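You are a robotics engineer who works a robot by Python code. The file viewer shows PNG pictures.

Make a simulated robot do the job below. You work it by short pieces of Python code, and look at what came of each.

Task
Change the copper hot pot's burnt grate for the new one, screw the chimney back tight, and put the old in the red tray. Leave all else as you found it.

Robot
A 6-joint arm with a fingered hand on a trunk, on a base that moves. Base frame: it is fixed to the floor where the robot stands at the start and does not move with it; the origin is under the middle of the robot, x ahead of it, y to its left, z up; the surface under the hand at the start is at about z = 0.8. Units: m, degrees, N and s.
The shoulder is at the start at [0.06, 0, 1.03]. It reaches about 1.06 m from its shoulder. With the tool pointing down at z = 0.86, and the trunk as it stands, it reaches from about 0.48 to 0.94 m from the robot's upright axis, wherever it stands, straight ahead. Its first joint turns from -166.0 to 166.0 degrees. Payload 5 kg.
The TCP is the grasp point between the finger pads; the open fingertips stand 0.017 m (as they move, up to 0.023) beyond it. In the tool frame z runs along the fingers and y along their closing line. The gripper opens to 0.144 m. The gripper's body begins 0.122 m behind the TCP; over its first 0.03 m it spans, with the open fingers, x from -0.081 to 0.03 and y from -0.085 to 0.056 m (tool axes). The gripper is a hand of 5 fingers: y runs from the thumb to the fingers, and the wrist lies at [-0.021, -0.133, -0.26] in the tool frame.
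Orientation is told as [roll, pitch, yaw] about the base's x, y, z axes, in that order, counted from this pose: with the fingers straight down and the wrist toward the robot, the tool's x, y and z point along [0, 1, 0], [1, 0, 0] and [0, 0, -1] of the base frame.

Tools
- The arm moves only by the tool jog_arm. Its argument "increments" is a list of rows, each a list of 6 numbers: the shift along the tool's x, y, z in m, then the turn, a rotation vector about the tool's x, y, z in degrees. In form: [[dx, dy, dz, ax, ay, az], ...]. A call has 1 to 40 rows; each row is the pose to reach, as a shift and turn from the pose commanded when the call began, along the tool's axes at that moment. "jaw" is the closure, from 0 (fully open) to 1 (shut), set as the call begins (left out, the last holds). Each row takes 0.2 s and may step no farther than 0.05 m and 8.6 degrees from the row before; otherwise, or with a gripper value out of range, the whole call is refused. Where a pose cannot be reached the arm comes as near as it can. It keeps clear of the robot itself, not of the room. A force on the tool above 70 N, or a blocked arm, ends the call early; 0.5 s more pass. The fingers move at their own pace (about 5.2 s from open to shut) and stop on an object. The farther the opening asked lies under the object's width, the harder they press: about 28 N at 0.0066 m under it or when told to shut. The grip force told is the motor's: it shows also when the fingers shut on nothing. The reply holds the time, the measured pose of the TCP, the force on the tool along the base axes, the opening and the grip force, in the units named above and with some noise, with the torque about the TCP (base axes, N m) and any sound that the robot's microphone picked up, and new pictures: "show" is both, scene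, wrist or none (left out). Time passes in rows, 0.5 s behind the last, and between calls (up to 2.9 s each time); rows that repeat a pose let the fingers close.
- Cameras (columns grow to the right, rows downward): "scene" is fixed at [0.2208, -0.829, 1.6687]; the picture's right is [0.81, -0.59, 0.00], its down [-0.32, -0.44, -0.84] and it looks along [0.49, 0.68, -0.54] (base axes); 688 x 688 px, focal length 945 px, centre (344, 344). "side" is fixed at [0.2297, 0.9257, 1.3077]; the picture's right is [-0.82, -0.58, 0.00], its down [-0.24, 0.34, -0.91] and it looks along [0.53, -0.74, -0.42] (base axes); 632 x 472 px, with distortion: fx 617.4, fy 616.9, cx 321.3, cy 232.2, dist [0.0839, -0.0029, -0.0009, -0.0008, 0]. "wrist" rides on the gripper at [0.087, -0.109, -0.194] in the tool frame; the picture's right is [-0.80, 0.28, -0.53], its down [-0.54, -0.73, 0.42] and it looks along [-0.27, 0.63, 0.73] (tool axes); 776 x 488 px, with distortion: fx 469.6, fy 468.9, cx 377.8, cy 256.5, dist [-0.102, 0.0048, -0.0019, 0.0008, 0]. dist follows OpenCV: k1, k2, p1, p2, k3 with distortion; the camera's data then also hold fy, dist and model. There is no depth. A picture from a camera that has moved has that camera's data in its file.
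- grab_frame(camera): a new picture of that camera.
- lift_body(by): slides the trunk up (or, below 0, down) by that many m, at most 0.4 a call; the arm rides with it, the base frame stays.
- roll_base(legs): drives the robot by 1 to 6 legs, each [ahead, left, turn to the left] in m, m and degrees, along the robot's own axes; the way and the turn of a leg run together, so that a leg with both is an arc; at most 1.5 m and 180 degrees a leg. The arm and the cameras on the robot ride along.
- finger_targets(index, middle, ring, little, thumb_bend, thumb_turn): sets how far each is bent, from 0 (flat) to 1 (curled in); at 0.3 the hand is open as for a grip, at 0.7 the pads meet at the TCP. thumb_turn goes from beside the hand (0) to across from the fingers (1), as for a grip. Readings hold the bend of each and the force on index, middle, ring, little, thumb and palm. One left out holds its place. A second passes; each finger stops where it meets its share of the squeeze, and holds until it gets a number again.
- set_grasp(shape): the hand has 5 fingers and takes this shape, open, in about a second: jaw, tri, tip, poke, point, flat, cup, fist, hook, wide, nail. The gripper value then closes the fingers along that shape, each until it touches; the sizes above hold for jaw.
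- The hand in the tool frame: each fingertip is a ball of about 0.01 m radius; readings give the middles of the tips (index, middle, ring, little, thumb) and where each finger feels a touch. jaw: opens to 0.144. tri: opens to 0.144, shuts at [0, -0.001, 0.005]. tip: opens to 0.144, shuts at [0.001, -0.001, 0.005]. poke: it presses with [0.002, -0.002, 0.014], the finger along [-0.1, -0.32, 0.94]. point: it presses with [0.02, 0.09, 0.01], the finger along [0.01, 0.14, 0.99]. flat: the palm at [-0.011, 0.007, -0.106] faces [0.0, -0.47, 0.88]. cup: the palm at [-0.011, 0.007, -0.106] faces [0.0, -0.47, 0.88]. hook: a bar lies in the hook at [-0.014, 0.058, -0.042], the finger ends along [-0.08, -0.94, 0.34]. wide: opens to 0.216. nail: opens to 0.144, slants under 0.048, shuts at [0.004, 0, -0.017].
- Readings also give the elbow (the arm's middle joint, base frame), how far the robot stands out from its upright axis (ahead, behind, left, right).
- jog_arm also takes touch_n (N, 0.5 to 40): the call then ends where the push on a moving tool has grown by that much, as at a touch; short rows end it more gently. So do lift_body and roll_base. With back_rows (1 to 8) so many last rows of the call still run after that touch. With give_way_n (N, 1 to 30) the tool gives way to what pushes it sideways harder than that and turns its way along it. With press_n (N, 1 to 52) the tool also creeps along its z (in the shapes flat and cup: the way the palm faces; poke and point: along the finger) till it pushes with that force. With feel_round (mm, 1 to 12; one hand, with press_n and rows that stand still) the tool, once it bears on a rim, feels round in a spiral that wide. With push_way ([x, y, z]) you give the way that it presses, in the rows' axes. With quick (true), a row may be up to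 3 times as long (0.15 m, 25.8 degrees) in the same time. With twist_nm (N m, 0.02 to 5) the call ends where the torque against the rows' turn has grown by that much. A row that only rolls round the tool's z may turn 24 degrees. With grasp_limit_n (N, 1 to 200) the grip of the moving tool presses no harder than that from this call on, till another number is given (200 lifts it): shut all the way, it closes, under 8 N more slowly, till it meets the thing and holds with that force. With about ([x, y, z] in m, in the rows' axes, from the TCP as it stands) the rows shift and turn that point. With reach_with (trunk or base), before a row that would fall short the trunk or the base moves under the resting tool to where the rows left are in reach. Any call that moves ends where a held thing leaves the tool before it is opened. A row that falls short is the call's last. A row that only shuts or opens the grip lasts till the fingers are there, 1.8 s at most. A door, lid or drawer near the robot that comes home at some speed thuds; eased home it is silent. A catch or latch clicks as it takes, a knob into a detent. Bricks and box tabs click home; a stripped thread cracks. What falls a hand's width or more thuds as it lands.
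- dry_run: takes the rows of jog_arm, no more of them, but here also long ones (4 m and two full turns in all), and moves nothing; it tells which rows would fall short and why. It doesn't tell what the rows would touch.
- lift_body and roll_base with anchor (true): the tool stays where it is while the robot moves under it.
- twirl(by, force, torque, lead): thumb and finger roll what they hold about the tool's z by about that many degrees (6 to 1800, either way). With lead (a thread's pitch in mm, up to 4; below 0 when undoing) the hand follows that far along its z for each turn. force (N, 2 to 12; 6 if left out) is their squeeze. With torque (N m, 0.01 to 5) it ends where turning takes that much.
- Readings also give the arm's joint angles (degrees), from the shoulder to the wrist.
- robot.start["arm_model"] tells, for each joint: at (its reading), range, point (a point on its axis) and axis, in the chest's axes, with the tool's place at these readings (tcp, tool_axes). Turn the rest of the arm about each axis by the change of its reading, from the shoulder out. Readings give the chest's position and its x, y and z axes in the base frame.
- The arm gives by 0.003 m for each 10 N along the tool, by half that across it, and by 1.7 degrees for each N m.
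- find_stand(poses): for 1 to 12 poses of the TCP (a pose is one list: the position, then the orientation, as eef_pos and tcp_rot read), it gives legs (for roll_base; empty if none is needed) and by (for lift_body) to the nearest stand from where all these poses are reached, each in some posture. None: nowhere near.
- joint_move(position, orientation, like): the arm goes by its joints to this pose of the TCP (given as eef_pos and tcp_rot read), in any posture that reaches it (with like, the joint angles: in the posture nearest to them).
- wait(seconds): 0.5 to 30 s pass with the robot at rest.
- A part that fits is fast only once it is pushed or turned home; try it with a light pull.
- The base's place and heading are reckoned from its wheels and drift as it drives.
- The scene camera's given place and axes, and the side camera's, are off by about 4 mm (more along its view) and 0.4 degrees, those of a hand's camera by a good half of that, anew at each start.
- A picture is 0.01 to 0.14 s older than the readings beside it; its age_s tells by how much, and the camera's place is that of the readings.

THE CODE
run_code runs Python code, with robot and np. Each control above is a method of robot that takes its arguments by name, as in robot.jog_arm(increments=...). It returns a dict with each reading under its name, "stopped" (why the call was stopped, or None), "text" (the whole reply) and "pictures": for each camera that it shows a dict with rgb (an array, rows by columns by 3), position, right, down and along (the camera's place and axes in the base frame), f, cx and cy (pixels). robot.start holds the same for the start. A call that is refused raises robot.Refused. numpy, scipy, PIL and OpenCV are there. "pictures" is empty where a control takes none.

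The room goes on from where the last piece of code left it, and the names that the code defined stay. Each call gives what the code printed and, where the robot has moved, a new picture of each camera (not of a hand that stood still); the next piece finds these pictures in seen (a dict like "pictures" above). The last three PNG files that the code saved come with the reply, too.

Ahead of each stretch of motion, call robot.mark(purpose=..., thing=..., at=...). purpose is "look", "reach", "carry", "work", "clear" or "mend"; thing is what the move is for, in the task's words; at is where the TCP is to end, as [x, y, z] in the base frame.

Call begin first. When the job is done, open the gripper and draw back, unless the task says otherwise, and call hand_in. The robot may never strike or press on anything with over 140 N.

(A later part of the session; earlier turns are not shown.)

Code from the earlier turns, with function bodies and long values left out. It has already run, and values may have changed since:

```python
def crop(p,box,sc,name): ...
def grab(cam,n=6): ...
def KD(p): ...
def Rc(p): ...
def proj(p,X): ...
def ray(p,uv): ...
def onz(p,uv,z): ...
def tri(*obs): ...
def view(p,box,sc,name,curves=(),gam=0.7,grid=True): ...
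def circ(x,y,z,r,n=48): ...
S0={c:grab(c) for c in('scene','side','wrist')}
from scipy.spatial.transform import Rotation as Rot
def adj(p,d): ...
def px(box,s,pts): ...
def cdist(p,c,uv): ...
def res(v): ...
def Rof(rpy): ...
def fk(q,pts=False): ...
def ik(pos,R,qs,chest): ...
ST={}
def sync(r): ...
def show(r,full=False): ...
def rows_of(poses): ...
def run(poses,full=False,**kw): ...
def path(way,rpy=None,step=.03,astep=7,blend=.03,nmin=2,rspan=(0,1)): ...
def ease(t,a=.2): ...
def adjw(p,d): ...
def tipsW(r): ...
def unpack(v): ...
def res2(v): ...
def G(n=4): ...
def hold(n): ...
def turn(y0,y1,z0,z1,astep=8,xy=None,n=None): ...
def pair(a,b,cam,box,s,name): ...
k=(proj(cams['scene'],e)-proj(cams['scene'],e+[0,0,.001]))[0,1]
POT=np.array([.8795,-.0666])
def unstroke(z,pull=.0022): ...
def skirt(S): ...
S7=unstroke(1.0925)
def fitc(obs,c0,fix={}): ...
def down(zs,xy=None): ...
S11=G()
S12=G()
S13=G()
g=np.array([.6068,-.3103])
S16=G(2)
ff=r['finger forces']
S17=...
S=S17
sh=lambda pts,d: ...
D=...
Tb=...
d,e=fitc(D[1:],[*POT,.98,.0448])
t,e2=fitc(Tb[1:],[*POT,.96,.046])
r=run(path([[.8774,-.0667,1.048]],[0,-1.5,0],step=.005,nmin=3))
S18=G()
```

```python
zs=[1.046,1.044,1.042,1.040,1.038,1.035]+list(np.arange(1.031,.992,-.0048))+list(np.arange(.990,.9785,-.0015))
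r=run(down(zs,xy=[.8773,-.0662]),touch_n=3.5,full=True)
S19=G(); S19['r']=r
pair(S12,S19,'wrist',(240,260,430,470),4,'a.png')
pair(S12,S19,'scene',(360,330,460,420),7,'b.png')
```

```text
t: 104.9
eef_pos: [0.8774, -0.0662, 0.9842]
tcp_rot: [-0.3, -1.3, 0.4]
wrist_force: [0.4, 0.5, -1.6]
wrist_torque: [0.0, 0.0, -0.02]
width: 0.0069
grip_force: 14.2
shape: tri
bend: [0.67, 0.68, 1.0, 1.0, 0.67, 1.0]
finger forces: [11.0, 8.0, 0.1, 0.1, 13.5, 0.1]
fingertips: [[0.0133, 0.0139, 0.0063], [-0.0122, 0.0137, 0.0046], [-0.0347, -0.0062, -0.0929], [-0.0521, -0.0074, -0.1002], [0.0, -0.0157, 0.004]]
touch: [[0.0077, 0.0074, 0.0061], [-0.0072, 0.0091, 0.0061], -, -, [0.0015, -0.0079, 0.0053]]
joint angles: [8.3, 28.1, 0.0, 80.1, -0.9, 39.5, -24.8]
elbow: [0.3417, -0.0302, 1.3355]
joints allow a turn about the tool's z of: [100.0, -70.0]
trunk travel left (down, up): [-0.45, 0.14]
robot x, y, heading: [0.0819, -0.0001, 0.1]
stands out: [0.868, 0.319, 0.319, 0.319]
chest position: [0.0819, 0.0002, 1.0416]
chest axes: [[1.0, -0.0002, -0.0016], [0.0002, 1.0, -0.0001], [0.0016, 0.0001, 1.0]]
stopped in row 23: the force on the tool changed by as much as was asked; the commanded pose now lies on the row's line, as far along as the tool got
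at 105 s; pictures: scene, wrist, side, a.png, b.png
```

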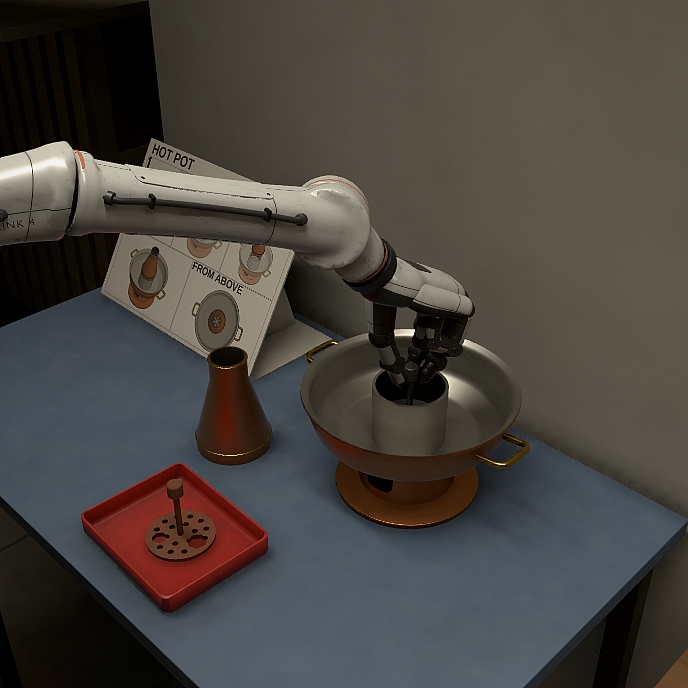

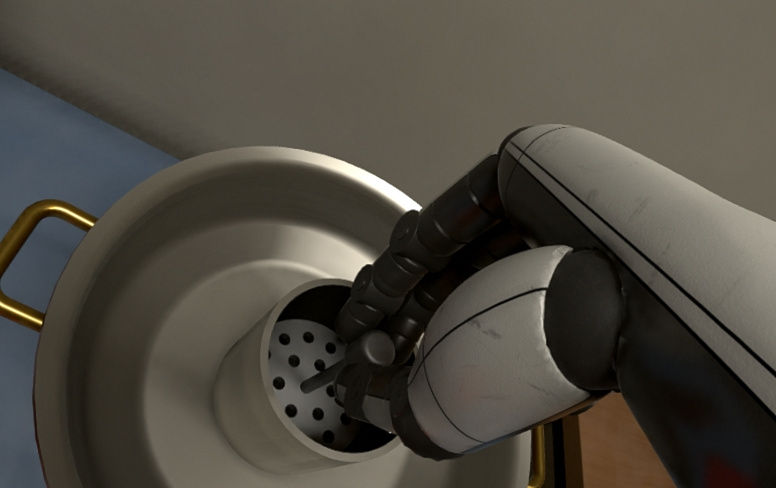

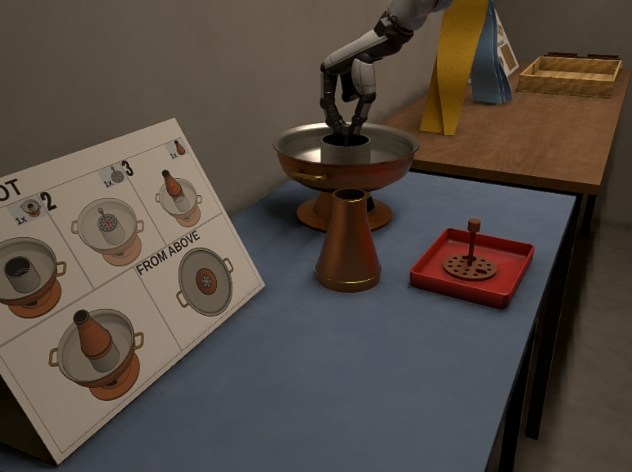

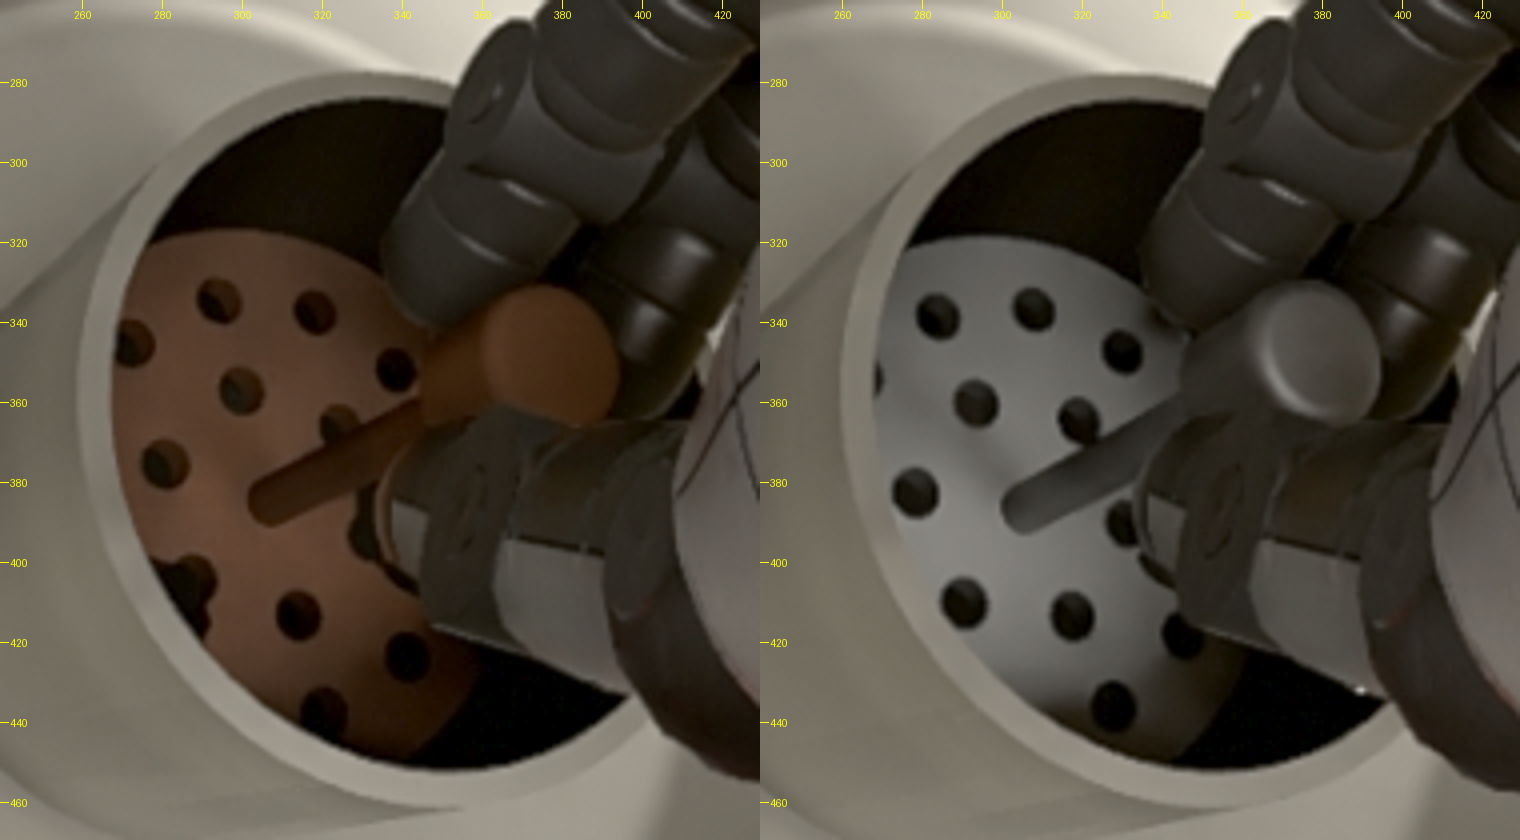

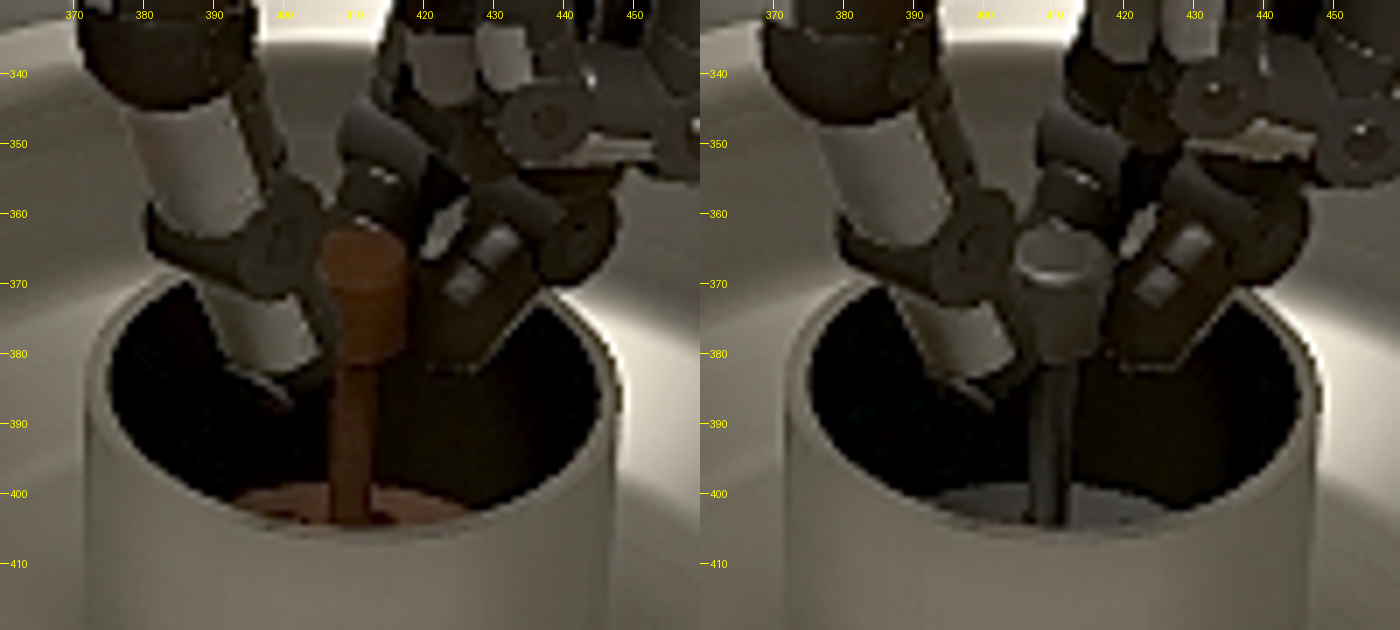

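```python
print('chimney top',tri((S11['scene'],(226.8,356.4)),(S11['side'],(349.3,193.5))))
ST['p']=np.array([.8773,-.0662,.9835]); ST['R']=Rof([0,-1.5,0])
robot.mark(purpose='clear',thing='new grate',at=[.877,-.066,1.045])
r=run(hold(1),jaw=.74)
g=np.array([.7305,.150])
robot.mark(purpose='reach',thing='chimney',at=[*g,.933])
r=run(path([[.8773,-.0662,1.055],[*g,1.035],[*g,.985]],[0,0,15],step=.03,blend=.03,rspan=(.15,.9)),jaw=.46,full=True)
S20=G(); S20['r']=r
view(S20['wrist'],(180,230,480,488),4,'a.png',[circ(*g,.9475,.0284),circ(*g,.819,.0556)])
pair(S11,S20,'scene',(360,330,460,420),7,'b.png')
```

```text
chimney top (array([0.7281, 0.148 , 0.9491]), [array([ 0.1, -0.3]), array([0.2, 0.2])])
{'stopped': None, 't': 106.5, 'eef_pos': [0.877, -0.0663, 0.9841], 'tcp_rot': [-0.3, -1.3, 0.4], 'wrist_force': [0.2, 0.4, 0.5], 'wrist_torque': [-0.01, 0.0, -0.04], 'width': 0.0364, 'grip_force': 0.0, 'finger forces': [0.0, 0.1, 0.0, 0.0, 0.0, 0.0]}
{"joints allow a turn about the tool's z of": [100.0, -70.0], 'mean force': [0.33, -0.06, -0.24]}
t: 110.0
eef_pos: [0.7299, 0.1513, 0.9854]
tcp_rot: [0.2, 0.1, 15.2]
wrist_force: [-0.2, -0.3, -0.8]
wrist_torque: [-0.01, 0.06, 0.03]
width: 0.0763
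grip_force: 0.0
shape: tri
bend: [0.48, 0.48, 0.95, 0.96, 0.49, 1.0]
finger forces: [0.1, 0.1, 0.1, 0.0, 0.0, 0.0]
fingertips: [[0.012, 0.0489, 0.0052], [-0.0118, 0.0495, 0.0058], [-0.0349, -0.0098, -0.0794], [-0.0523, -0.0116, -0.0877], [0.0005, -0.0507, 0.0054]]
joint angles: [-11.4, 8.0, 0.0, 107.2, -3.4, 32.5, -15.4]
elbow: [0.2236, 0.0179, 1.3858]
joints allow a turn about the tool's z of: [0.0, 0.0]
trunk travel left (down, up): [-0.45, 0.14]
robot x, y, heading: [0.0819, -0.0001, 0.1]
stands out: [0.749, 0.319, 0.319, 0.319]
chest position: [0.0803, 0.0009, 1.0401]
chest axes: [[1.0, -0.0002, -0.001], [0.0002, 1.0, -0.0007], [0.001, 0.0007, 1.0]]
at 110 s; pictures: scene, wrist, side, a.png, b.png
```

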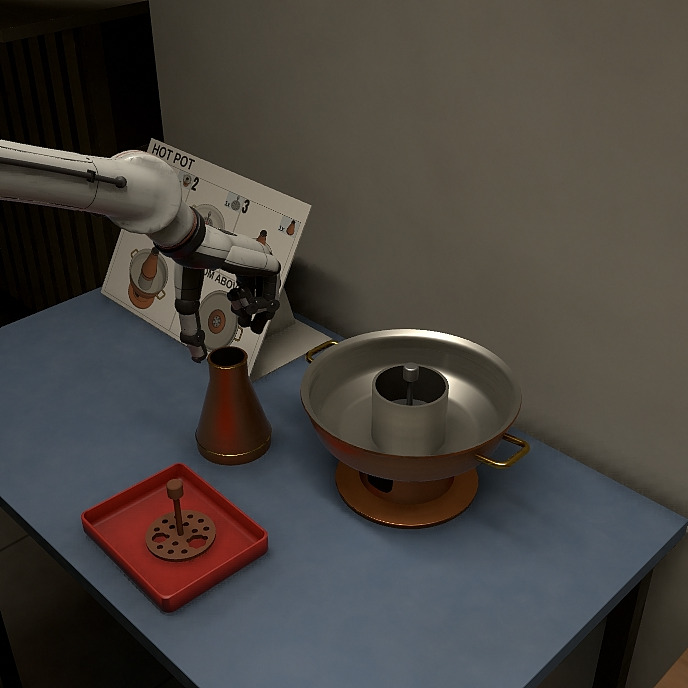

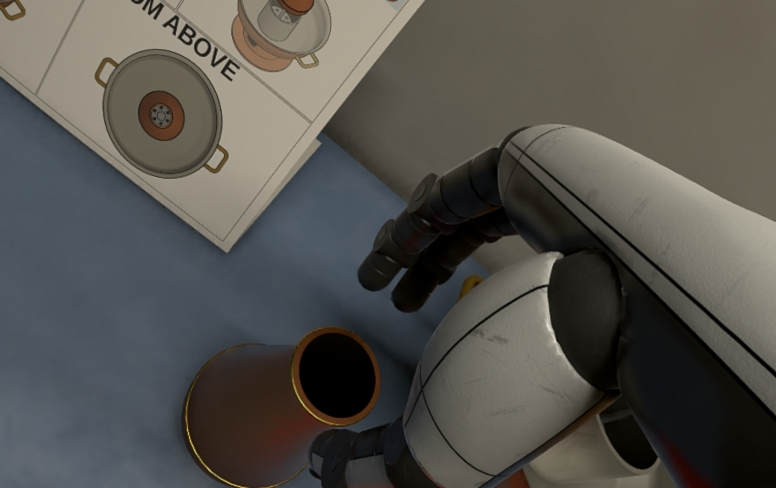

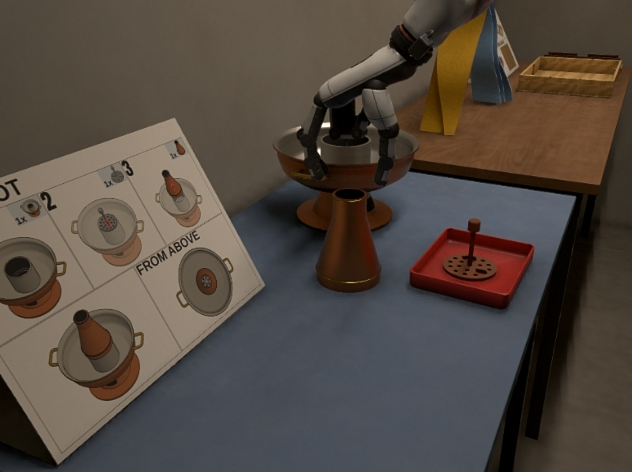

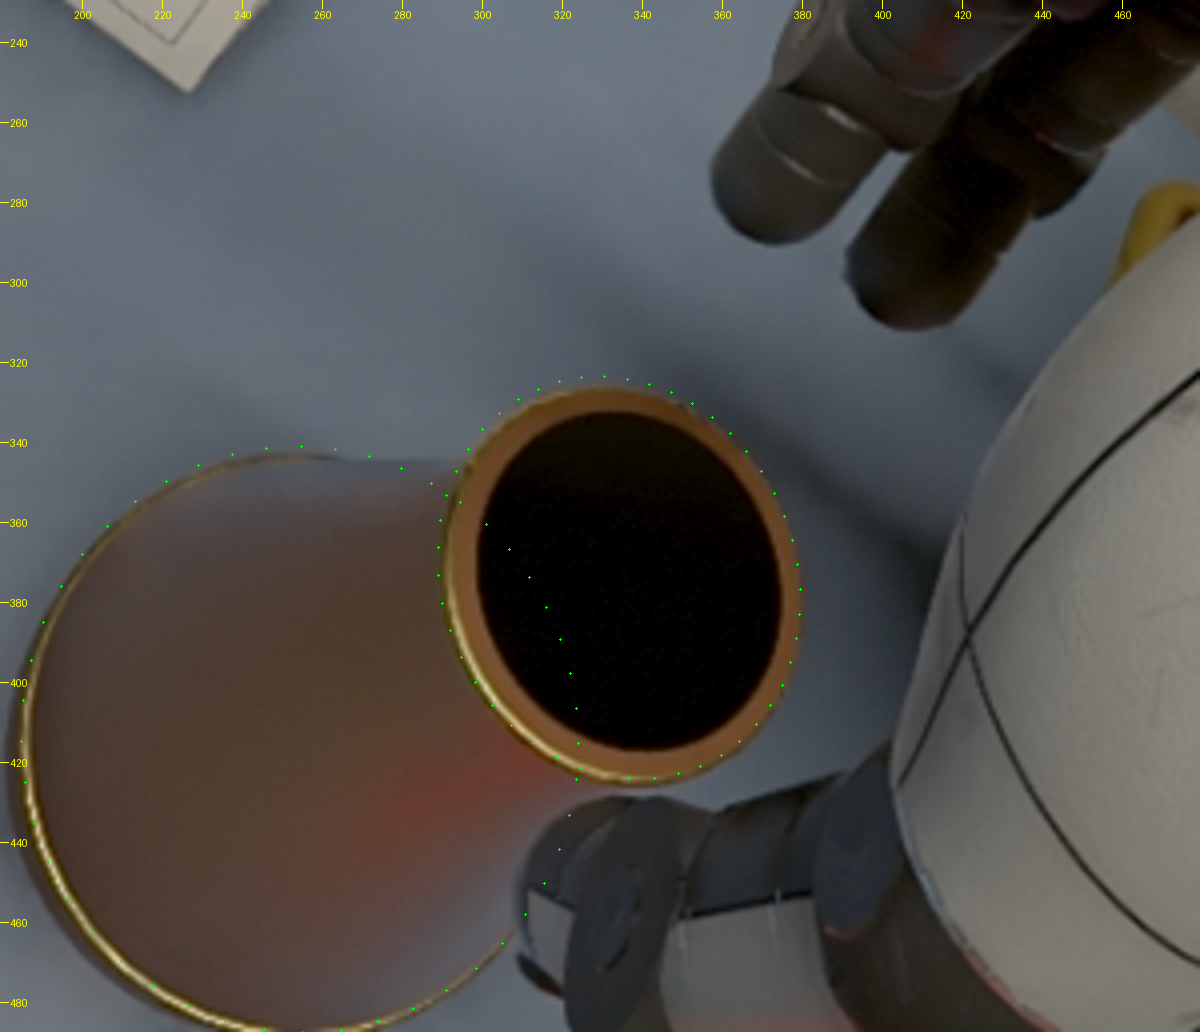

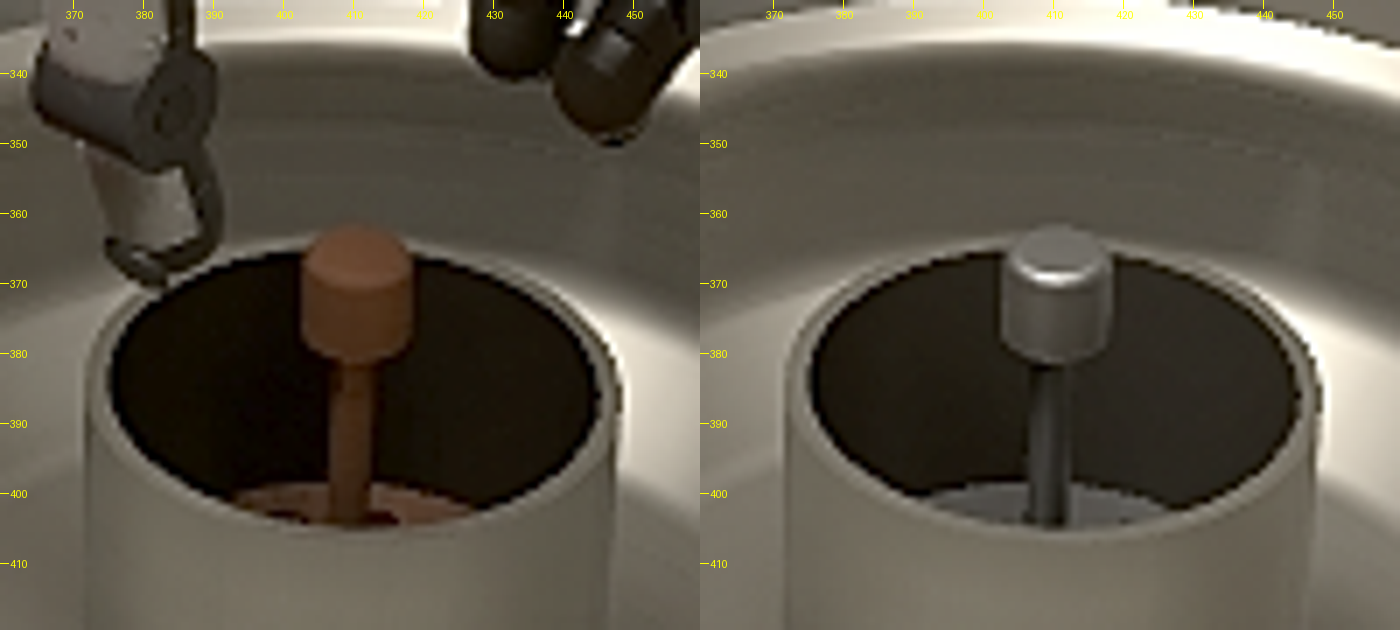

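```python
g=np.array([.7288,.1483])
r=run(path([[*g,.965],[*g,.9345]],step=.016,blend=.01)+[(np.r_[g,.9345],ST['R'])],jaw=.5)
r=run(hold(1),jaw=1,grasp_limit_n=200)
S21=G(2); S21['r']=r
ff=r['finger forces']
if min(ff[0],ff[1],ff[4])>4:
    robot.mark(purpose='carry',thing='chimney',at=[*POT,1.095])
    p=ST['p'].copy(); r=robot.lift_body(by=.11); show(r); ST['p']=p+[0,0,.11]
    ps=path([[g[0]+.01,g[1]-.015,1.16],[*POT,1.16],[*POT,1.11]],[0,0,58],step=.03,blend=.045,rspan=(.1,.85))
    print([(round(float(np.linalg.norm(p[:2]-POT)),3),round(float(p[2]-.135),3)) for p,R in ps])
    t=robot.dry_run(increments=rows_of(ps))['text'];print(t)
    if t.startswith('every'):
        r=run(ps,full=True)
    S22=G(); S22['r']=r
    pair(S0,S22,'scene',(355,260,465,430),6,'b.png');pair(S0,S22,'side',(305,45,385,170),8,'c.png')
    pair(S7,S22,'wrist',(160,270,450,488),3,'a.png')
```

```text
{'stopped': None, 't': 111.5, 'eef_pos': [0.7262, 0.151, 0.9353], 'tcp_rot': [0.2, 0.1, 15.2], 'wrist_force': [0.5, -0.1, -0.5], 'wrist_torque': [-0.02, -0.01, -0.03], 'width': 0.0711, 'grip_force': 0.1, 'finger forces': [0.1, 0.0, 0.0, 0.0, 0.0, 0.0]}
{"joints allow a turn about the tool's z of": [0.0, 0.0]}
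{'stopped': None, 't': 113.4, 'eef_pos': [0.7266, 0.1509, 0.9354], 'tcp_rot': [0.2, 0.0, 15.2], 'wrist_force': [0.4, -0.3, 0.8], 'wrist_torque': [-0.03, -0.06, 0.02], 'width': 0.0423, 'grip_force': 28.2, 'finger forces': [12.9, 14.0, 0.0, 0.0, 26.2, 0.1]}
{"joints allow a turn about the tool's z of": [0.0, 0.0], 'mean force': [0.45, 0.08, 0.1], 'touch': [[0.0105, 0.0236, 0.0059], [-0.0101, 0.0245, 0.0066], None, None, [0.0021, -0.0269, 0.0034]]}
{'stopped': None, 't': 115.2, 'eef_pos': [0.7278, 0.1508, 1.0434], 'tcp_rot': [0.2, 0.1, 15.2], 'wrist_force': [0.4, -0.8, -2.1], 'wrist_torque': [-0.04, 0.0, 0.01], 'width': 0.0418, 'grip_force': 28.1, 'finger forces': [13.4, 13.6, 0.0, 0.0, 26.7, 0.0]}
{'touch': [[0.0103, 0.0243, 0.0062], [-0.0098, 0.0232, 0.006], None, None, [0.0017, -0.0273, 0.004]]}
[(0.262, 0.914), (0.26, 0.926), (0.257, 0.947), (0.252, 0.974), (0.245, 1.001), (0.225, 1.02), (0.197, 1.025), (0.169, 1.025), (0.141, 1.025), (0.112, 1.025), (0.084, 1.025), (0.056, 1.025), (0.027, 1.024), (0.003, 1.012), (0.0, 0.992), (0.0, 0.979), (0.0, 0.975)]
every row is in reach
fingertips at the last pose, as now bent (base frame): [[0.885, -0.033, 1.104], [0.906, -0.046, 1.104], [0.905, -0.09, 1.203], [0.919, -0.1, 1.21], [0.861, -0.095, 1.106]]
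t: 119.0
eef_pos: [0.8793, -0.0655, 1.1098]
tcp_rot: [0.1, 0.2, 58.0]
wrist_force: [0.7, -0.4, -3.6]
wrist_torque: [0.03, -0.05, 0.0]
width: 0.0417
grip_force: 27.7
shape: tri
bend: [0.58, 0.59, 1.0, 1.0, 0.57, 1.0]
finger forces: [13.4, 13.9, 0.0, 0.1, 26.5, 0.0]
fingertips: [[0.0128, 0.0312, 0.0058], [-0.0117, 0.0309, 0.0063], [-0.0343, -0.0055, -0.093], [-0.0521, -0.0072, -0.1002], [0.0001, -0.0352, 0.0031]]
touch: [[0.0105, 0.0248, 0.0064], [-0.0106, 0.0241, 0.0055], -, -, [0.0016, -0.027, 0.0043]]
joint angles: [15.5, 51.2, 0.0, 39.8, 7.2, 95.0, -105.9]
elbow: [0.4306, -0.0821, 1.3394]
joints allow a turn about the tool's z of: [150.0, 0.0]
trunk travel left (down, up): [-0.56, 0.03]
robot x, y, heading: [0.0818, -0.0001, 0.1]
stands out: [0.893, 0.319, 0.319, 0.319]
chest position: [0.082, 0.0004, 1.1503]
chest axes: [[1.0, -0.0003, -0.002], [0.0003, 1.0, 0.0001], [0.002, -0.0001, 1.0]]
at 119 s; pictures: scene, wrist, side, b.png, c.png, a.png
```

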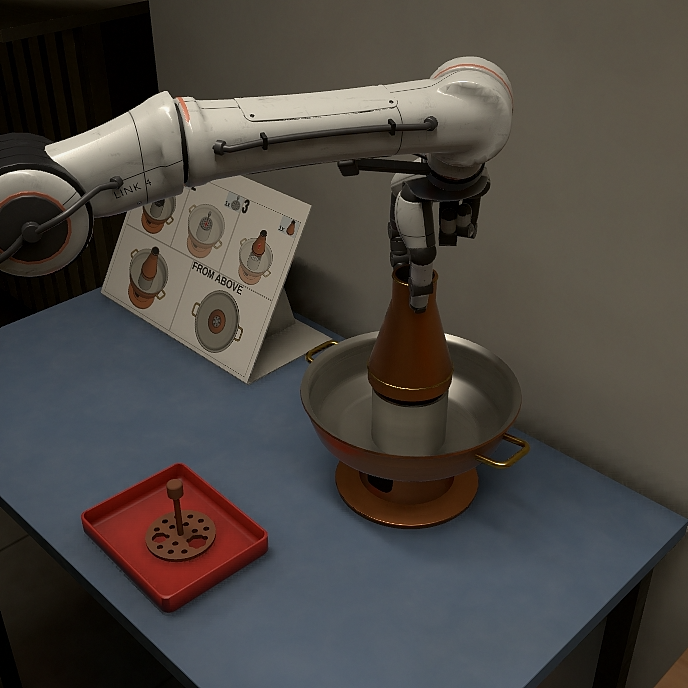

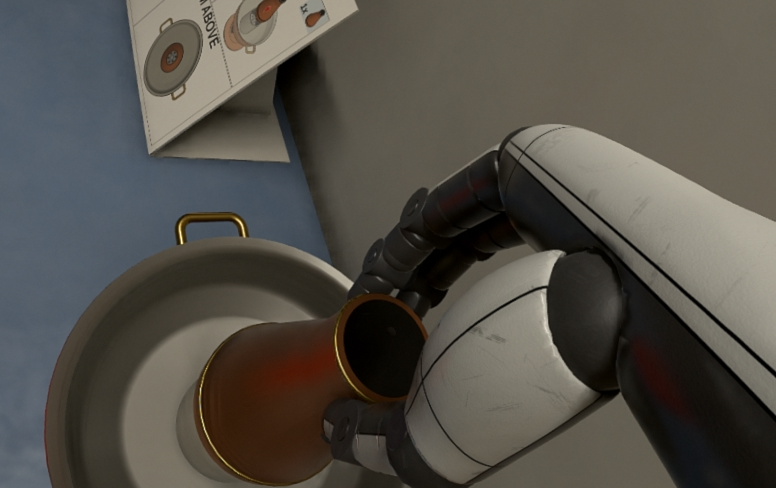

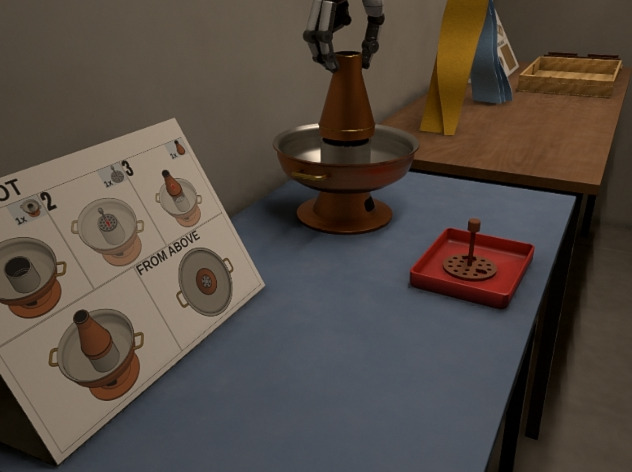

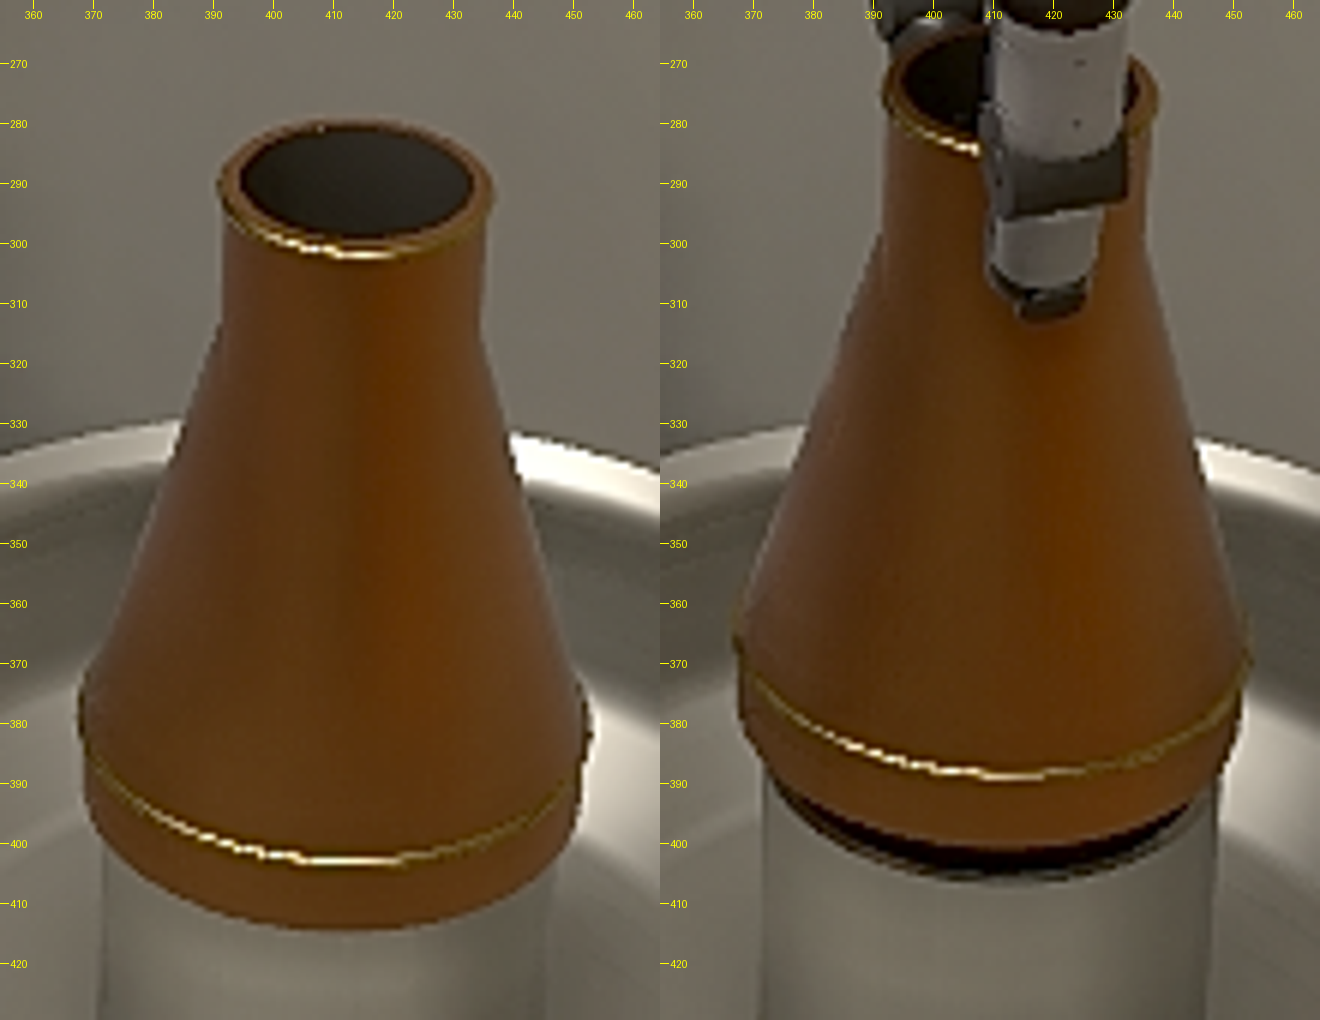

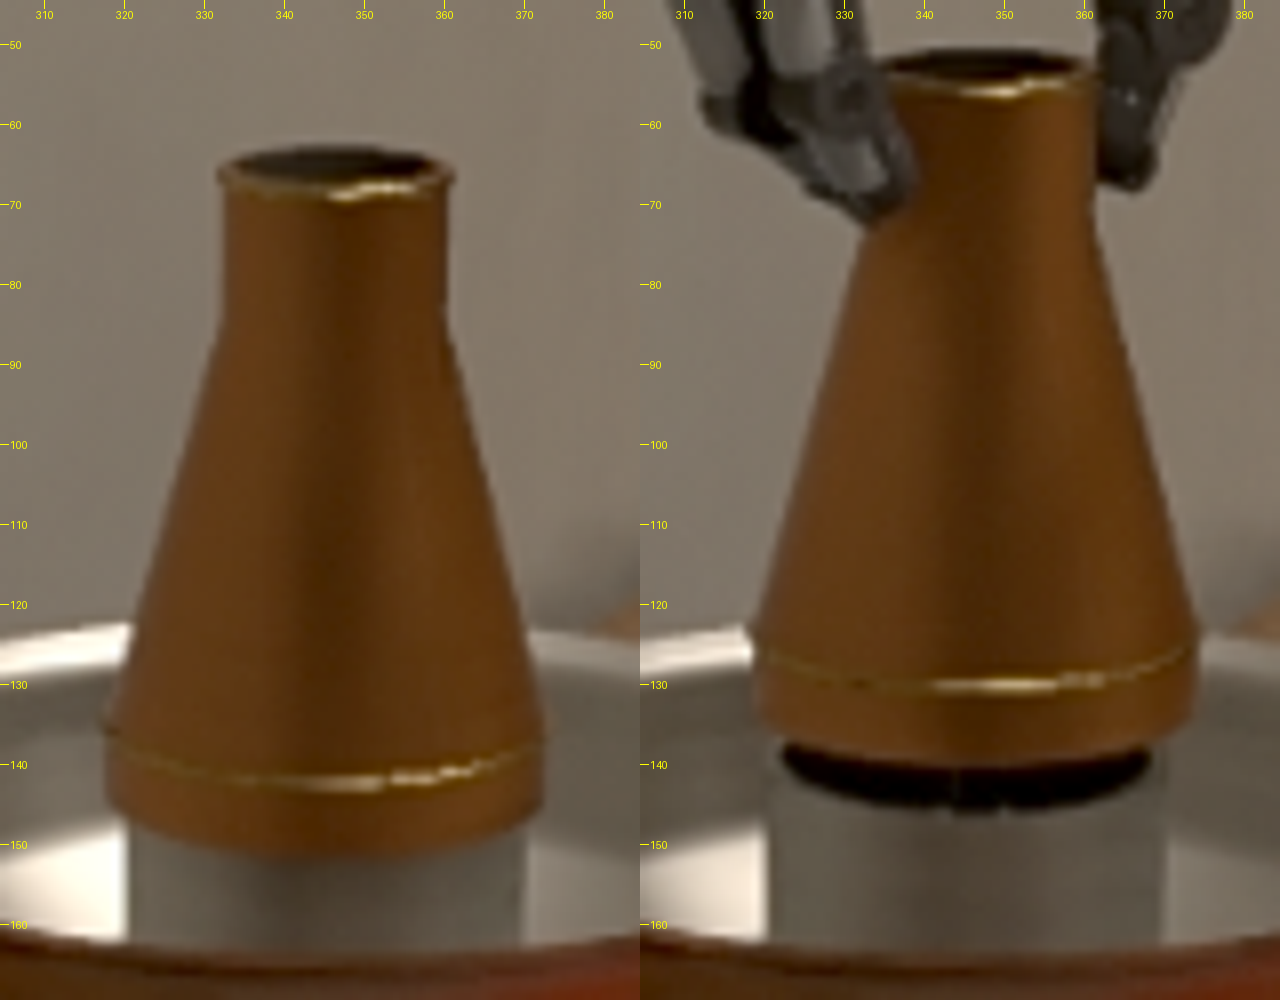

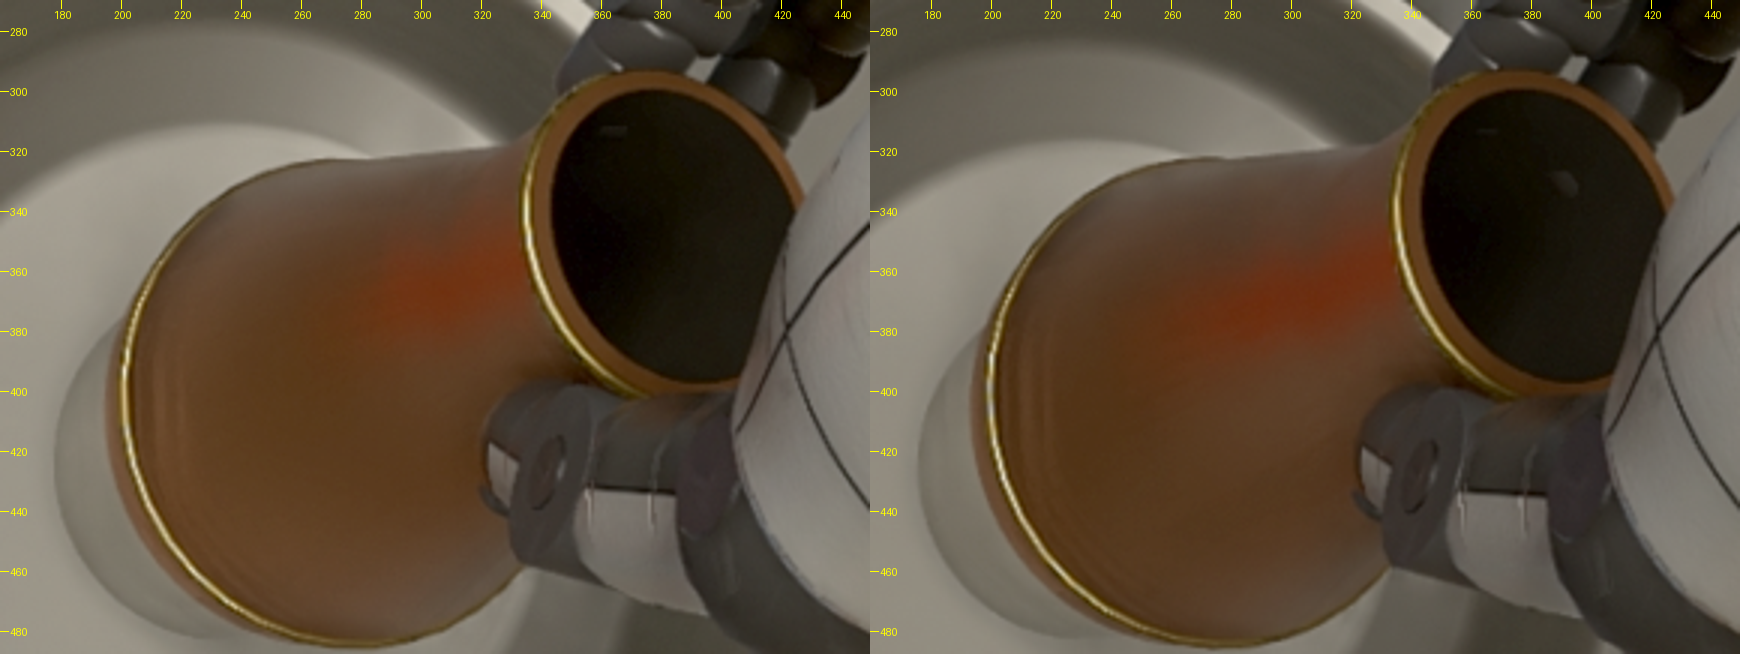

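```python
def tilt(rx,ry): return Rot.from_rotvec(np.radians([rx,ry,0])).as_matrix()
def lin(p1,R1,n):
    rv=Rot.from_matrix(R1@ST['R'].T).as_rotvec()
    return [(ST['p']+(np.array(p1)-ST['p'])*t,Rot.from_rotvec(rv*t).as_matrix()@ST['R']) for t in np.arange(1,n+1)/n]
r=run(lin([POT[0]+.0007,POT[1]+.001,1.101],tilt(-.15,-.5)@Rof([0,0,58]),3))
S23=G(); S23['r']=r
pair(S0,S23,'scene',(355,260,465,430),6,'b.png');pair(S0,S23,'side',(305,45,385,170),8,'c.png')
```

```text
{'stopped': None, 't': 120.0, 'eef_pos': [0.8803, -0.0631, 1.1024], 'tcp_rot': [-0.3, 0.2, 57.9], 'wrist_force': [-0.6, 0.9, -2.7], 'wrist_torque': [0.0, 0.01, 0.04], 'width': 0.0417, 'grip_force': 28.2, 'finger forces': [13.6, 13.9, 0.0, 0.1, 26.5, 0.0]}
{"joints allow a turn about the tool's z of": [150.0, -10.0], 'touch': [[0.0108, 0.0238, 0.0061], [-0.011, 0.024, 0.006], None, None, [0.0021, -0.0276, 0.0045]]}
at 120 s; pictures: scene, wrist, side, b.png, c.png
```

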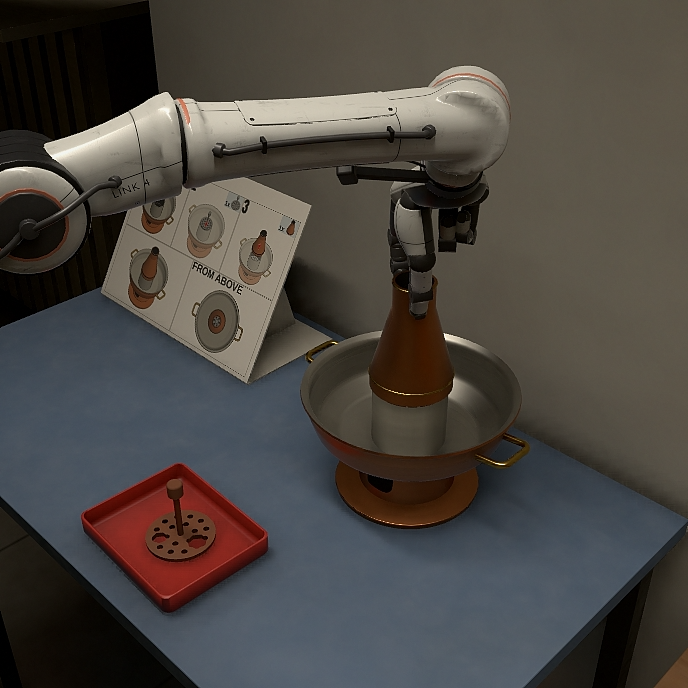

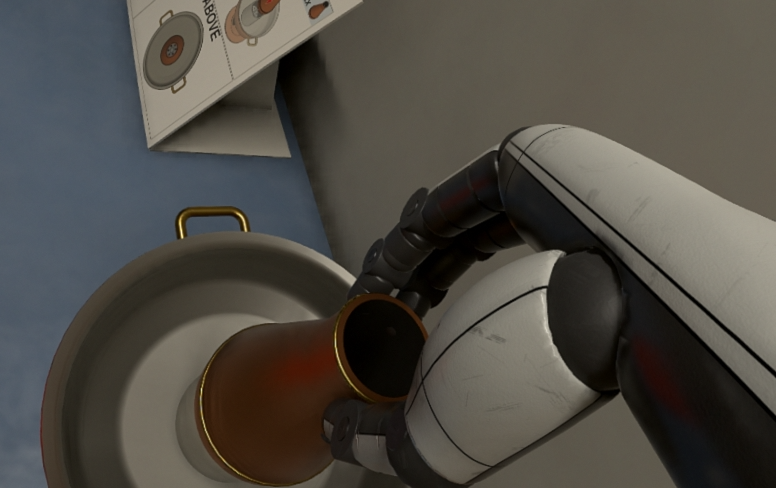

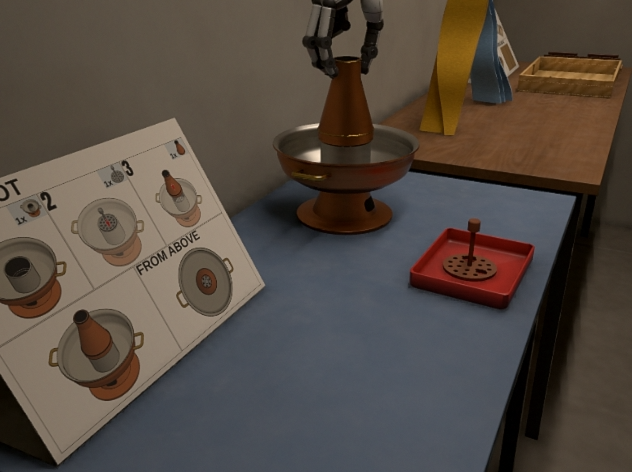

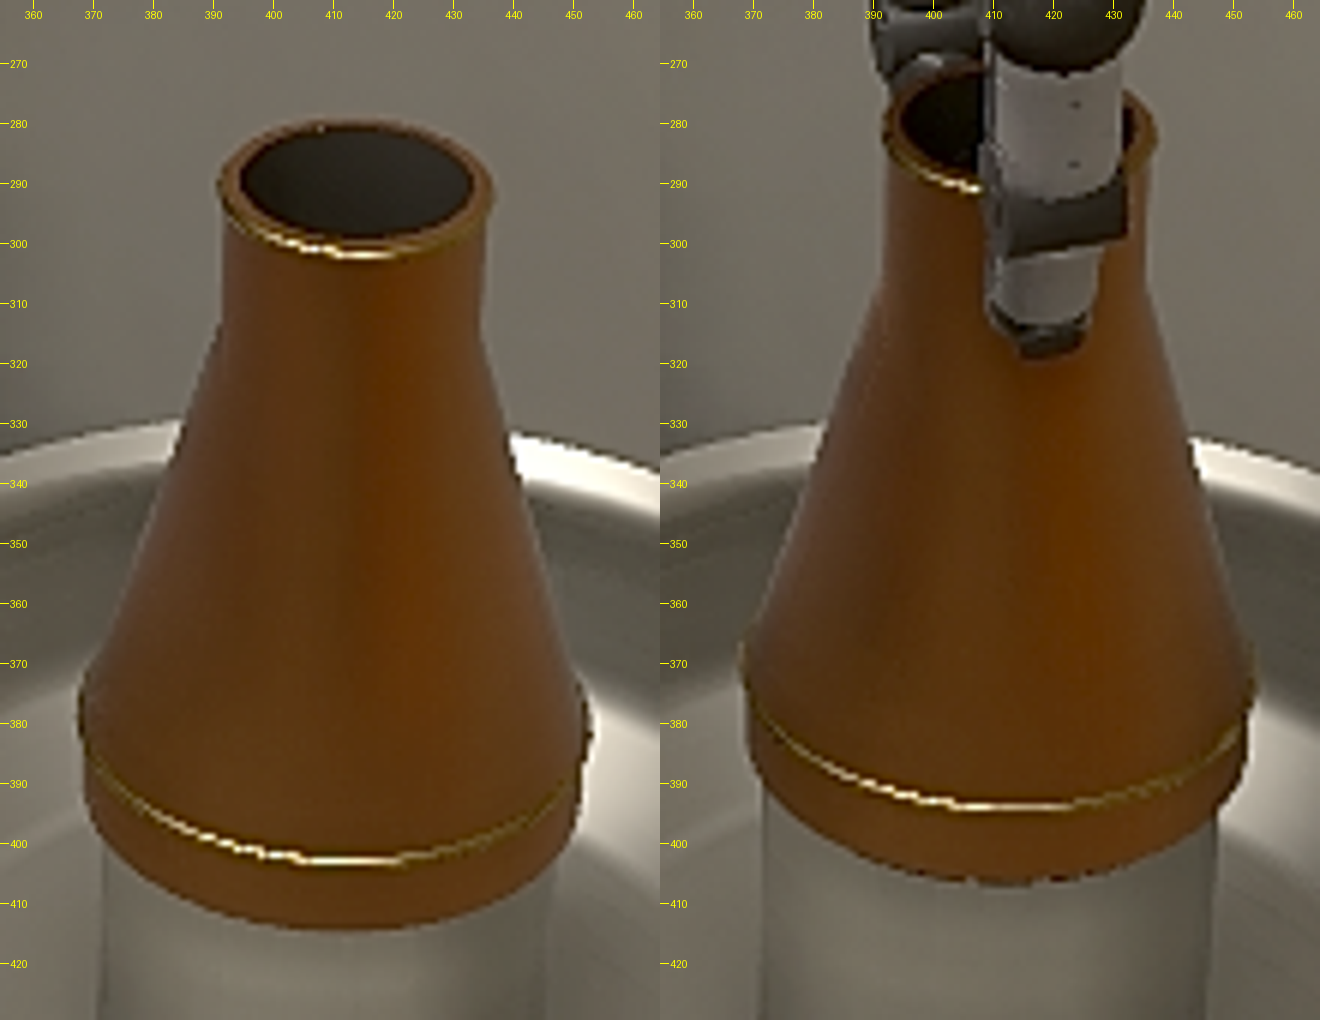

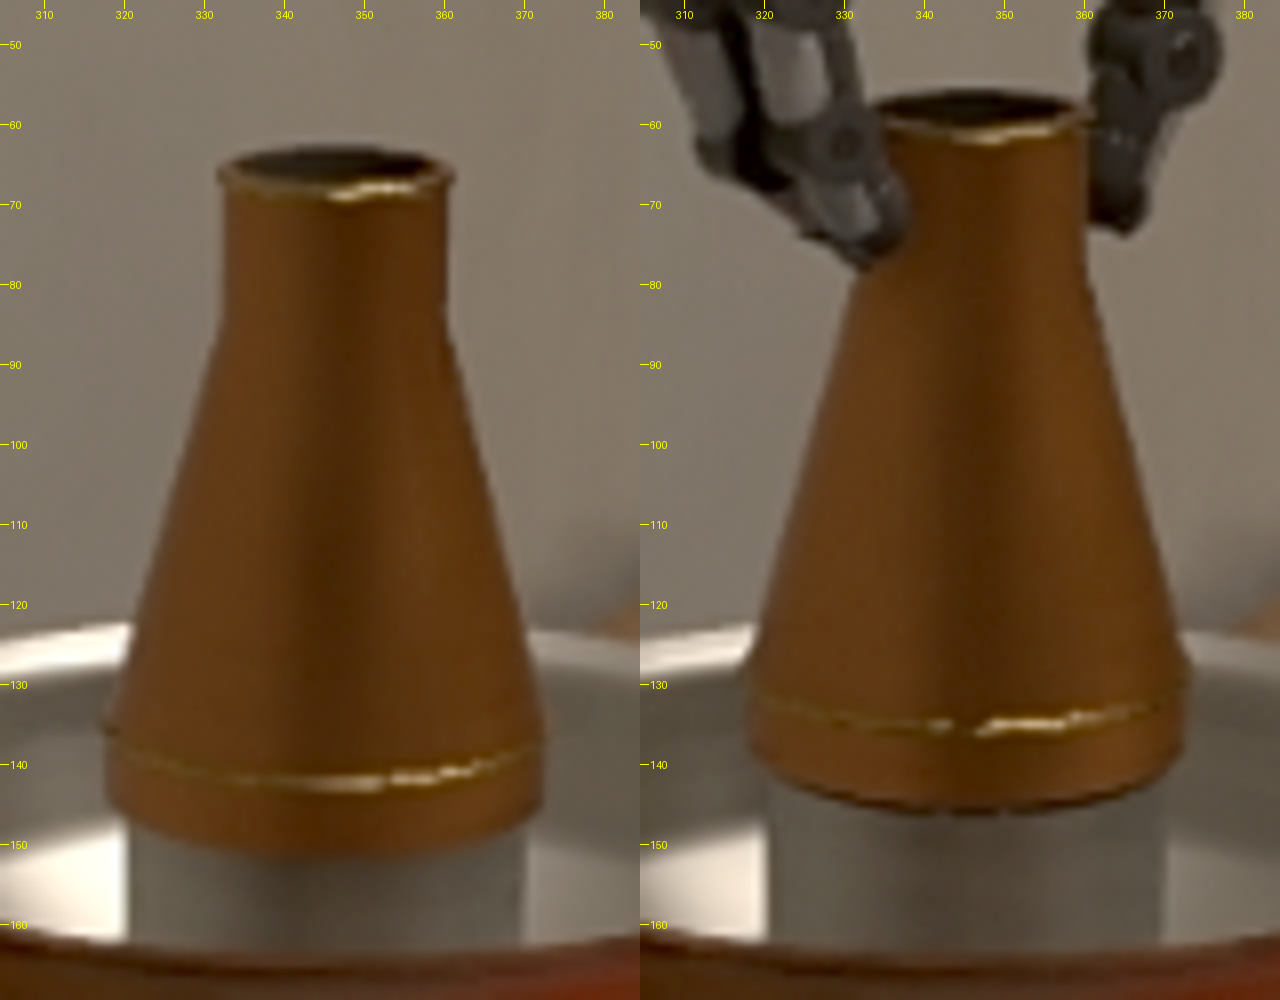

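```python
xyc=ST['p'][:2]+[0,.0003]; Rcmd=ST['R'].copy()
r=run(down(list(np.arange(1.100,1.088,-.001)),xy=xyc),touch_n=6,full=True)
S24=G(); S24['r']=r; print('rise mm',(skirt(S0)-skirt(S24))/k)
pair(S7,S24,'scene',(355,260,465,430),6,'b.png');pair(S7,S24,'side',(305,45,385,170),8,'c.png')
```

```text
t: 122.6
eef_pos: [0.8804, -0.0656, 1.096]
tcp_rot: [-0.3, -0.2, 57.9]
wrist_force: [-0.1, -1.5, -2.1]
wrist_torque: [-0.07, -0.02, -0.01]
width: 0.0417
grip_force: 28.1
shape: tri
bend: [0.58, 0.59, 1.0, 1.0, 0.57, 1.0]
finger forces: [13.0, 13.2, 0.1, 0.0, 27.1, 0.0]
fingertips: [[0.0128, 0.0312, 0.0058], [-0.012, 0.0304, 0.0071], [-0.0343, -0.0055, -0.093], [-0.0521, -0.0072, -0.1002], [0.0001, -0.0352, 0.0031]]
touch: [[0.0112, 0.0241, 0.0065], [-0.0094, 0.0251, 0.0059], -, -, [0.0026, -0.0272, 0.0041]]
joint angles: [15.5, 50.4, 0.0, 43.4, 9.3, 91.5, -106.4]
elbow: [0.4256, -0.0778, 1.3461]
joints allow a turn about the tool's z of: [150.0, -10.0]
trunk travel left (down, up): [-0.559, 0.031]
robot x, y, heading: [0.0818, -0.0001, 0.1]
stands out: [0.892, 0.319, 0.319, 0.319]
chest position: [0.0818, 0.0002, 1.1503]
chest axes: [[1.0, -0.0002, -0.0019], [0.0002, 1.0, 0.0002], [0.0019, -0.0002, 1.0]]
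stopped in row 11: the force on the tool changed by as much as was asked; the commanded pose now lies on the row's line, as far along as the tool got
rise mm 7.238385207418419
at 123 s; pictures: scene, wrist, side, b.png, c.png
```

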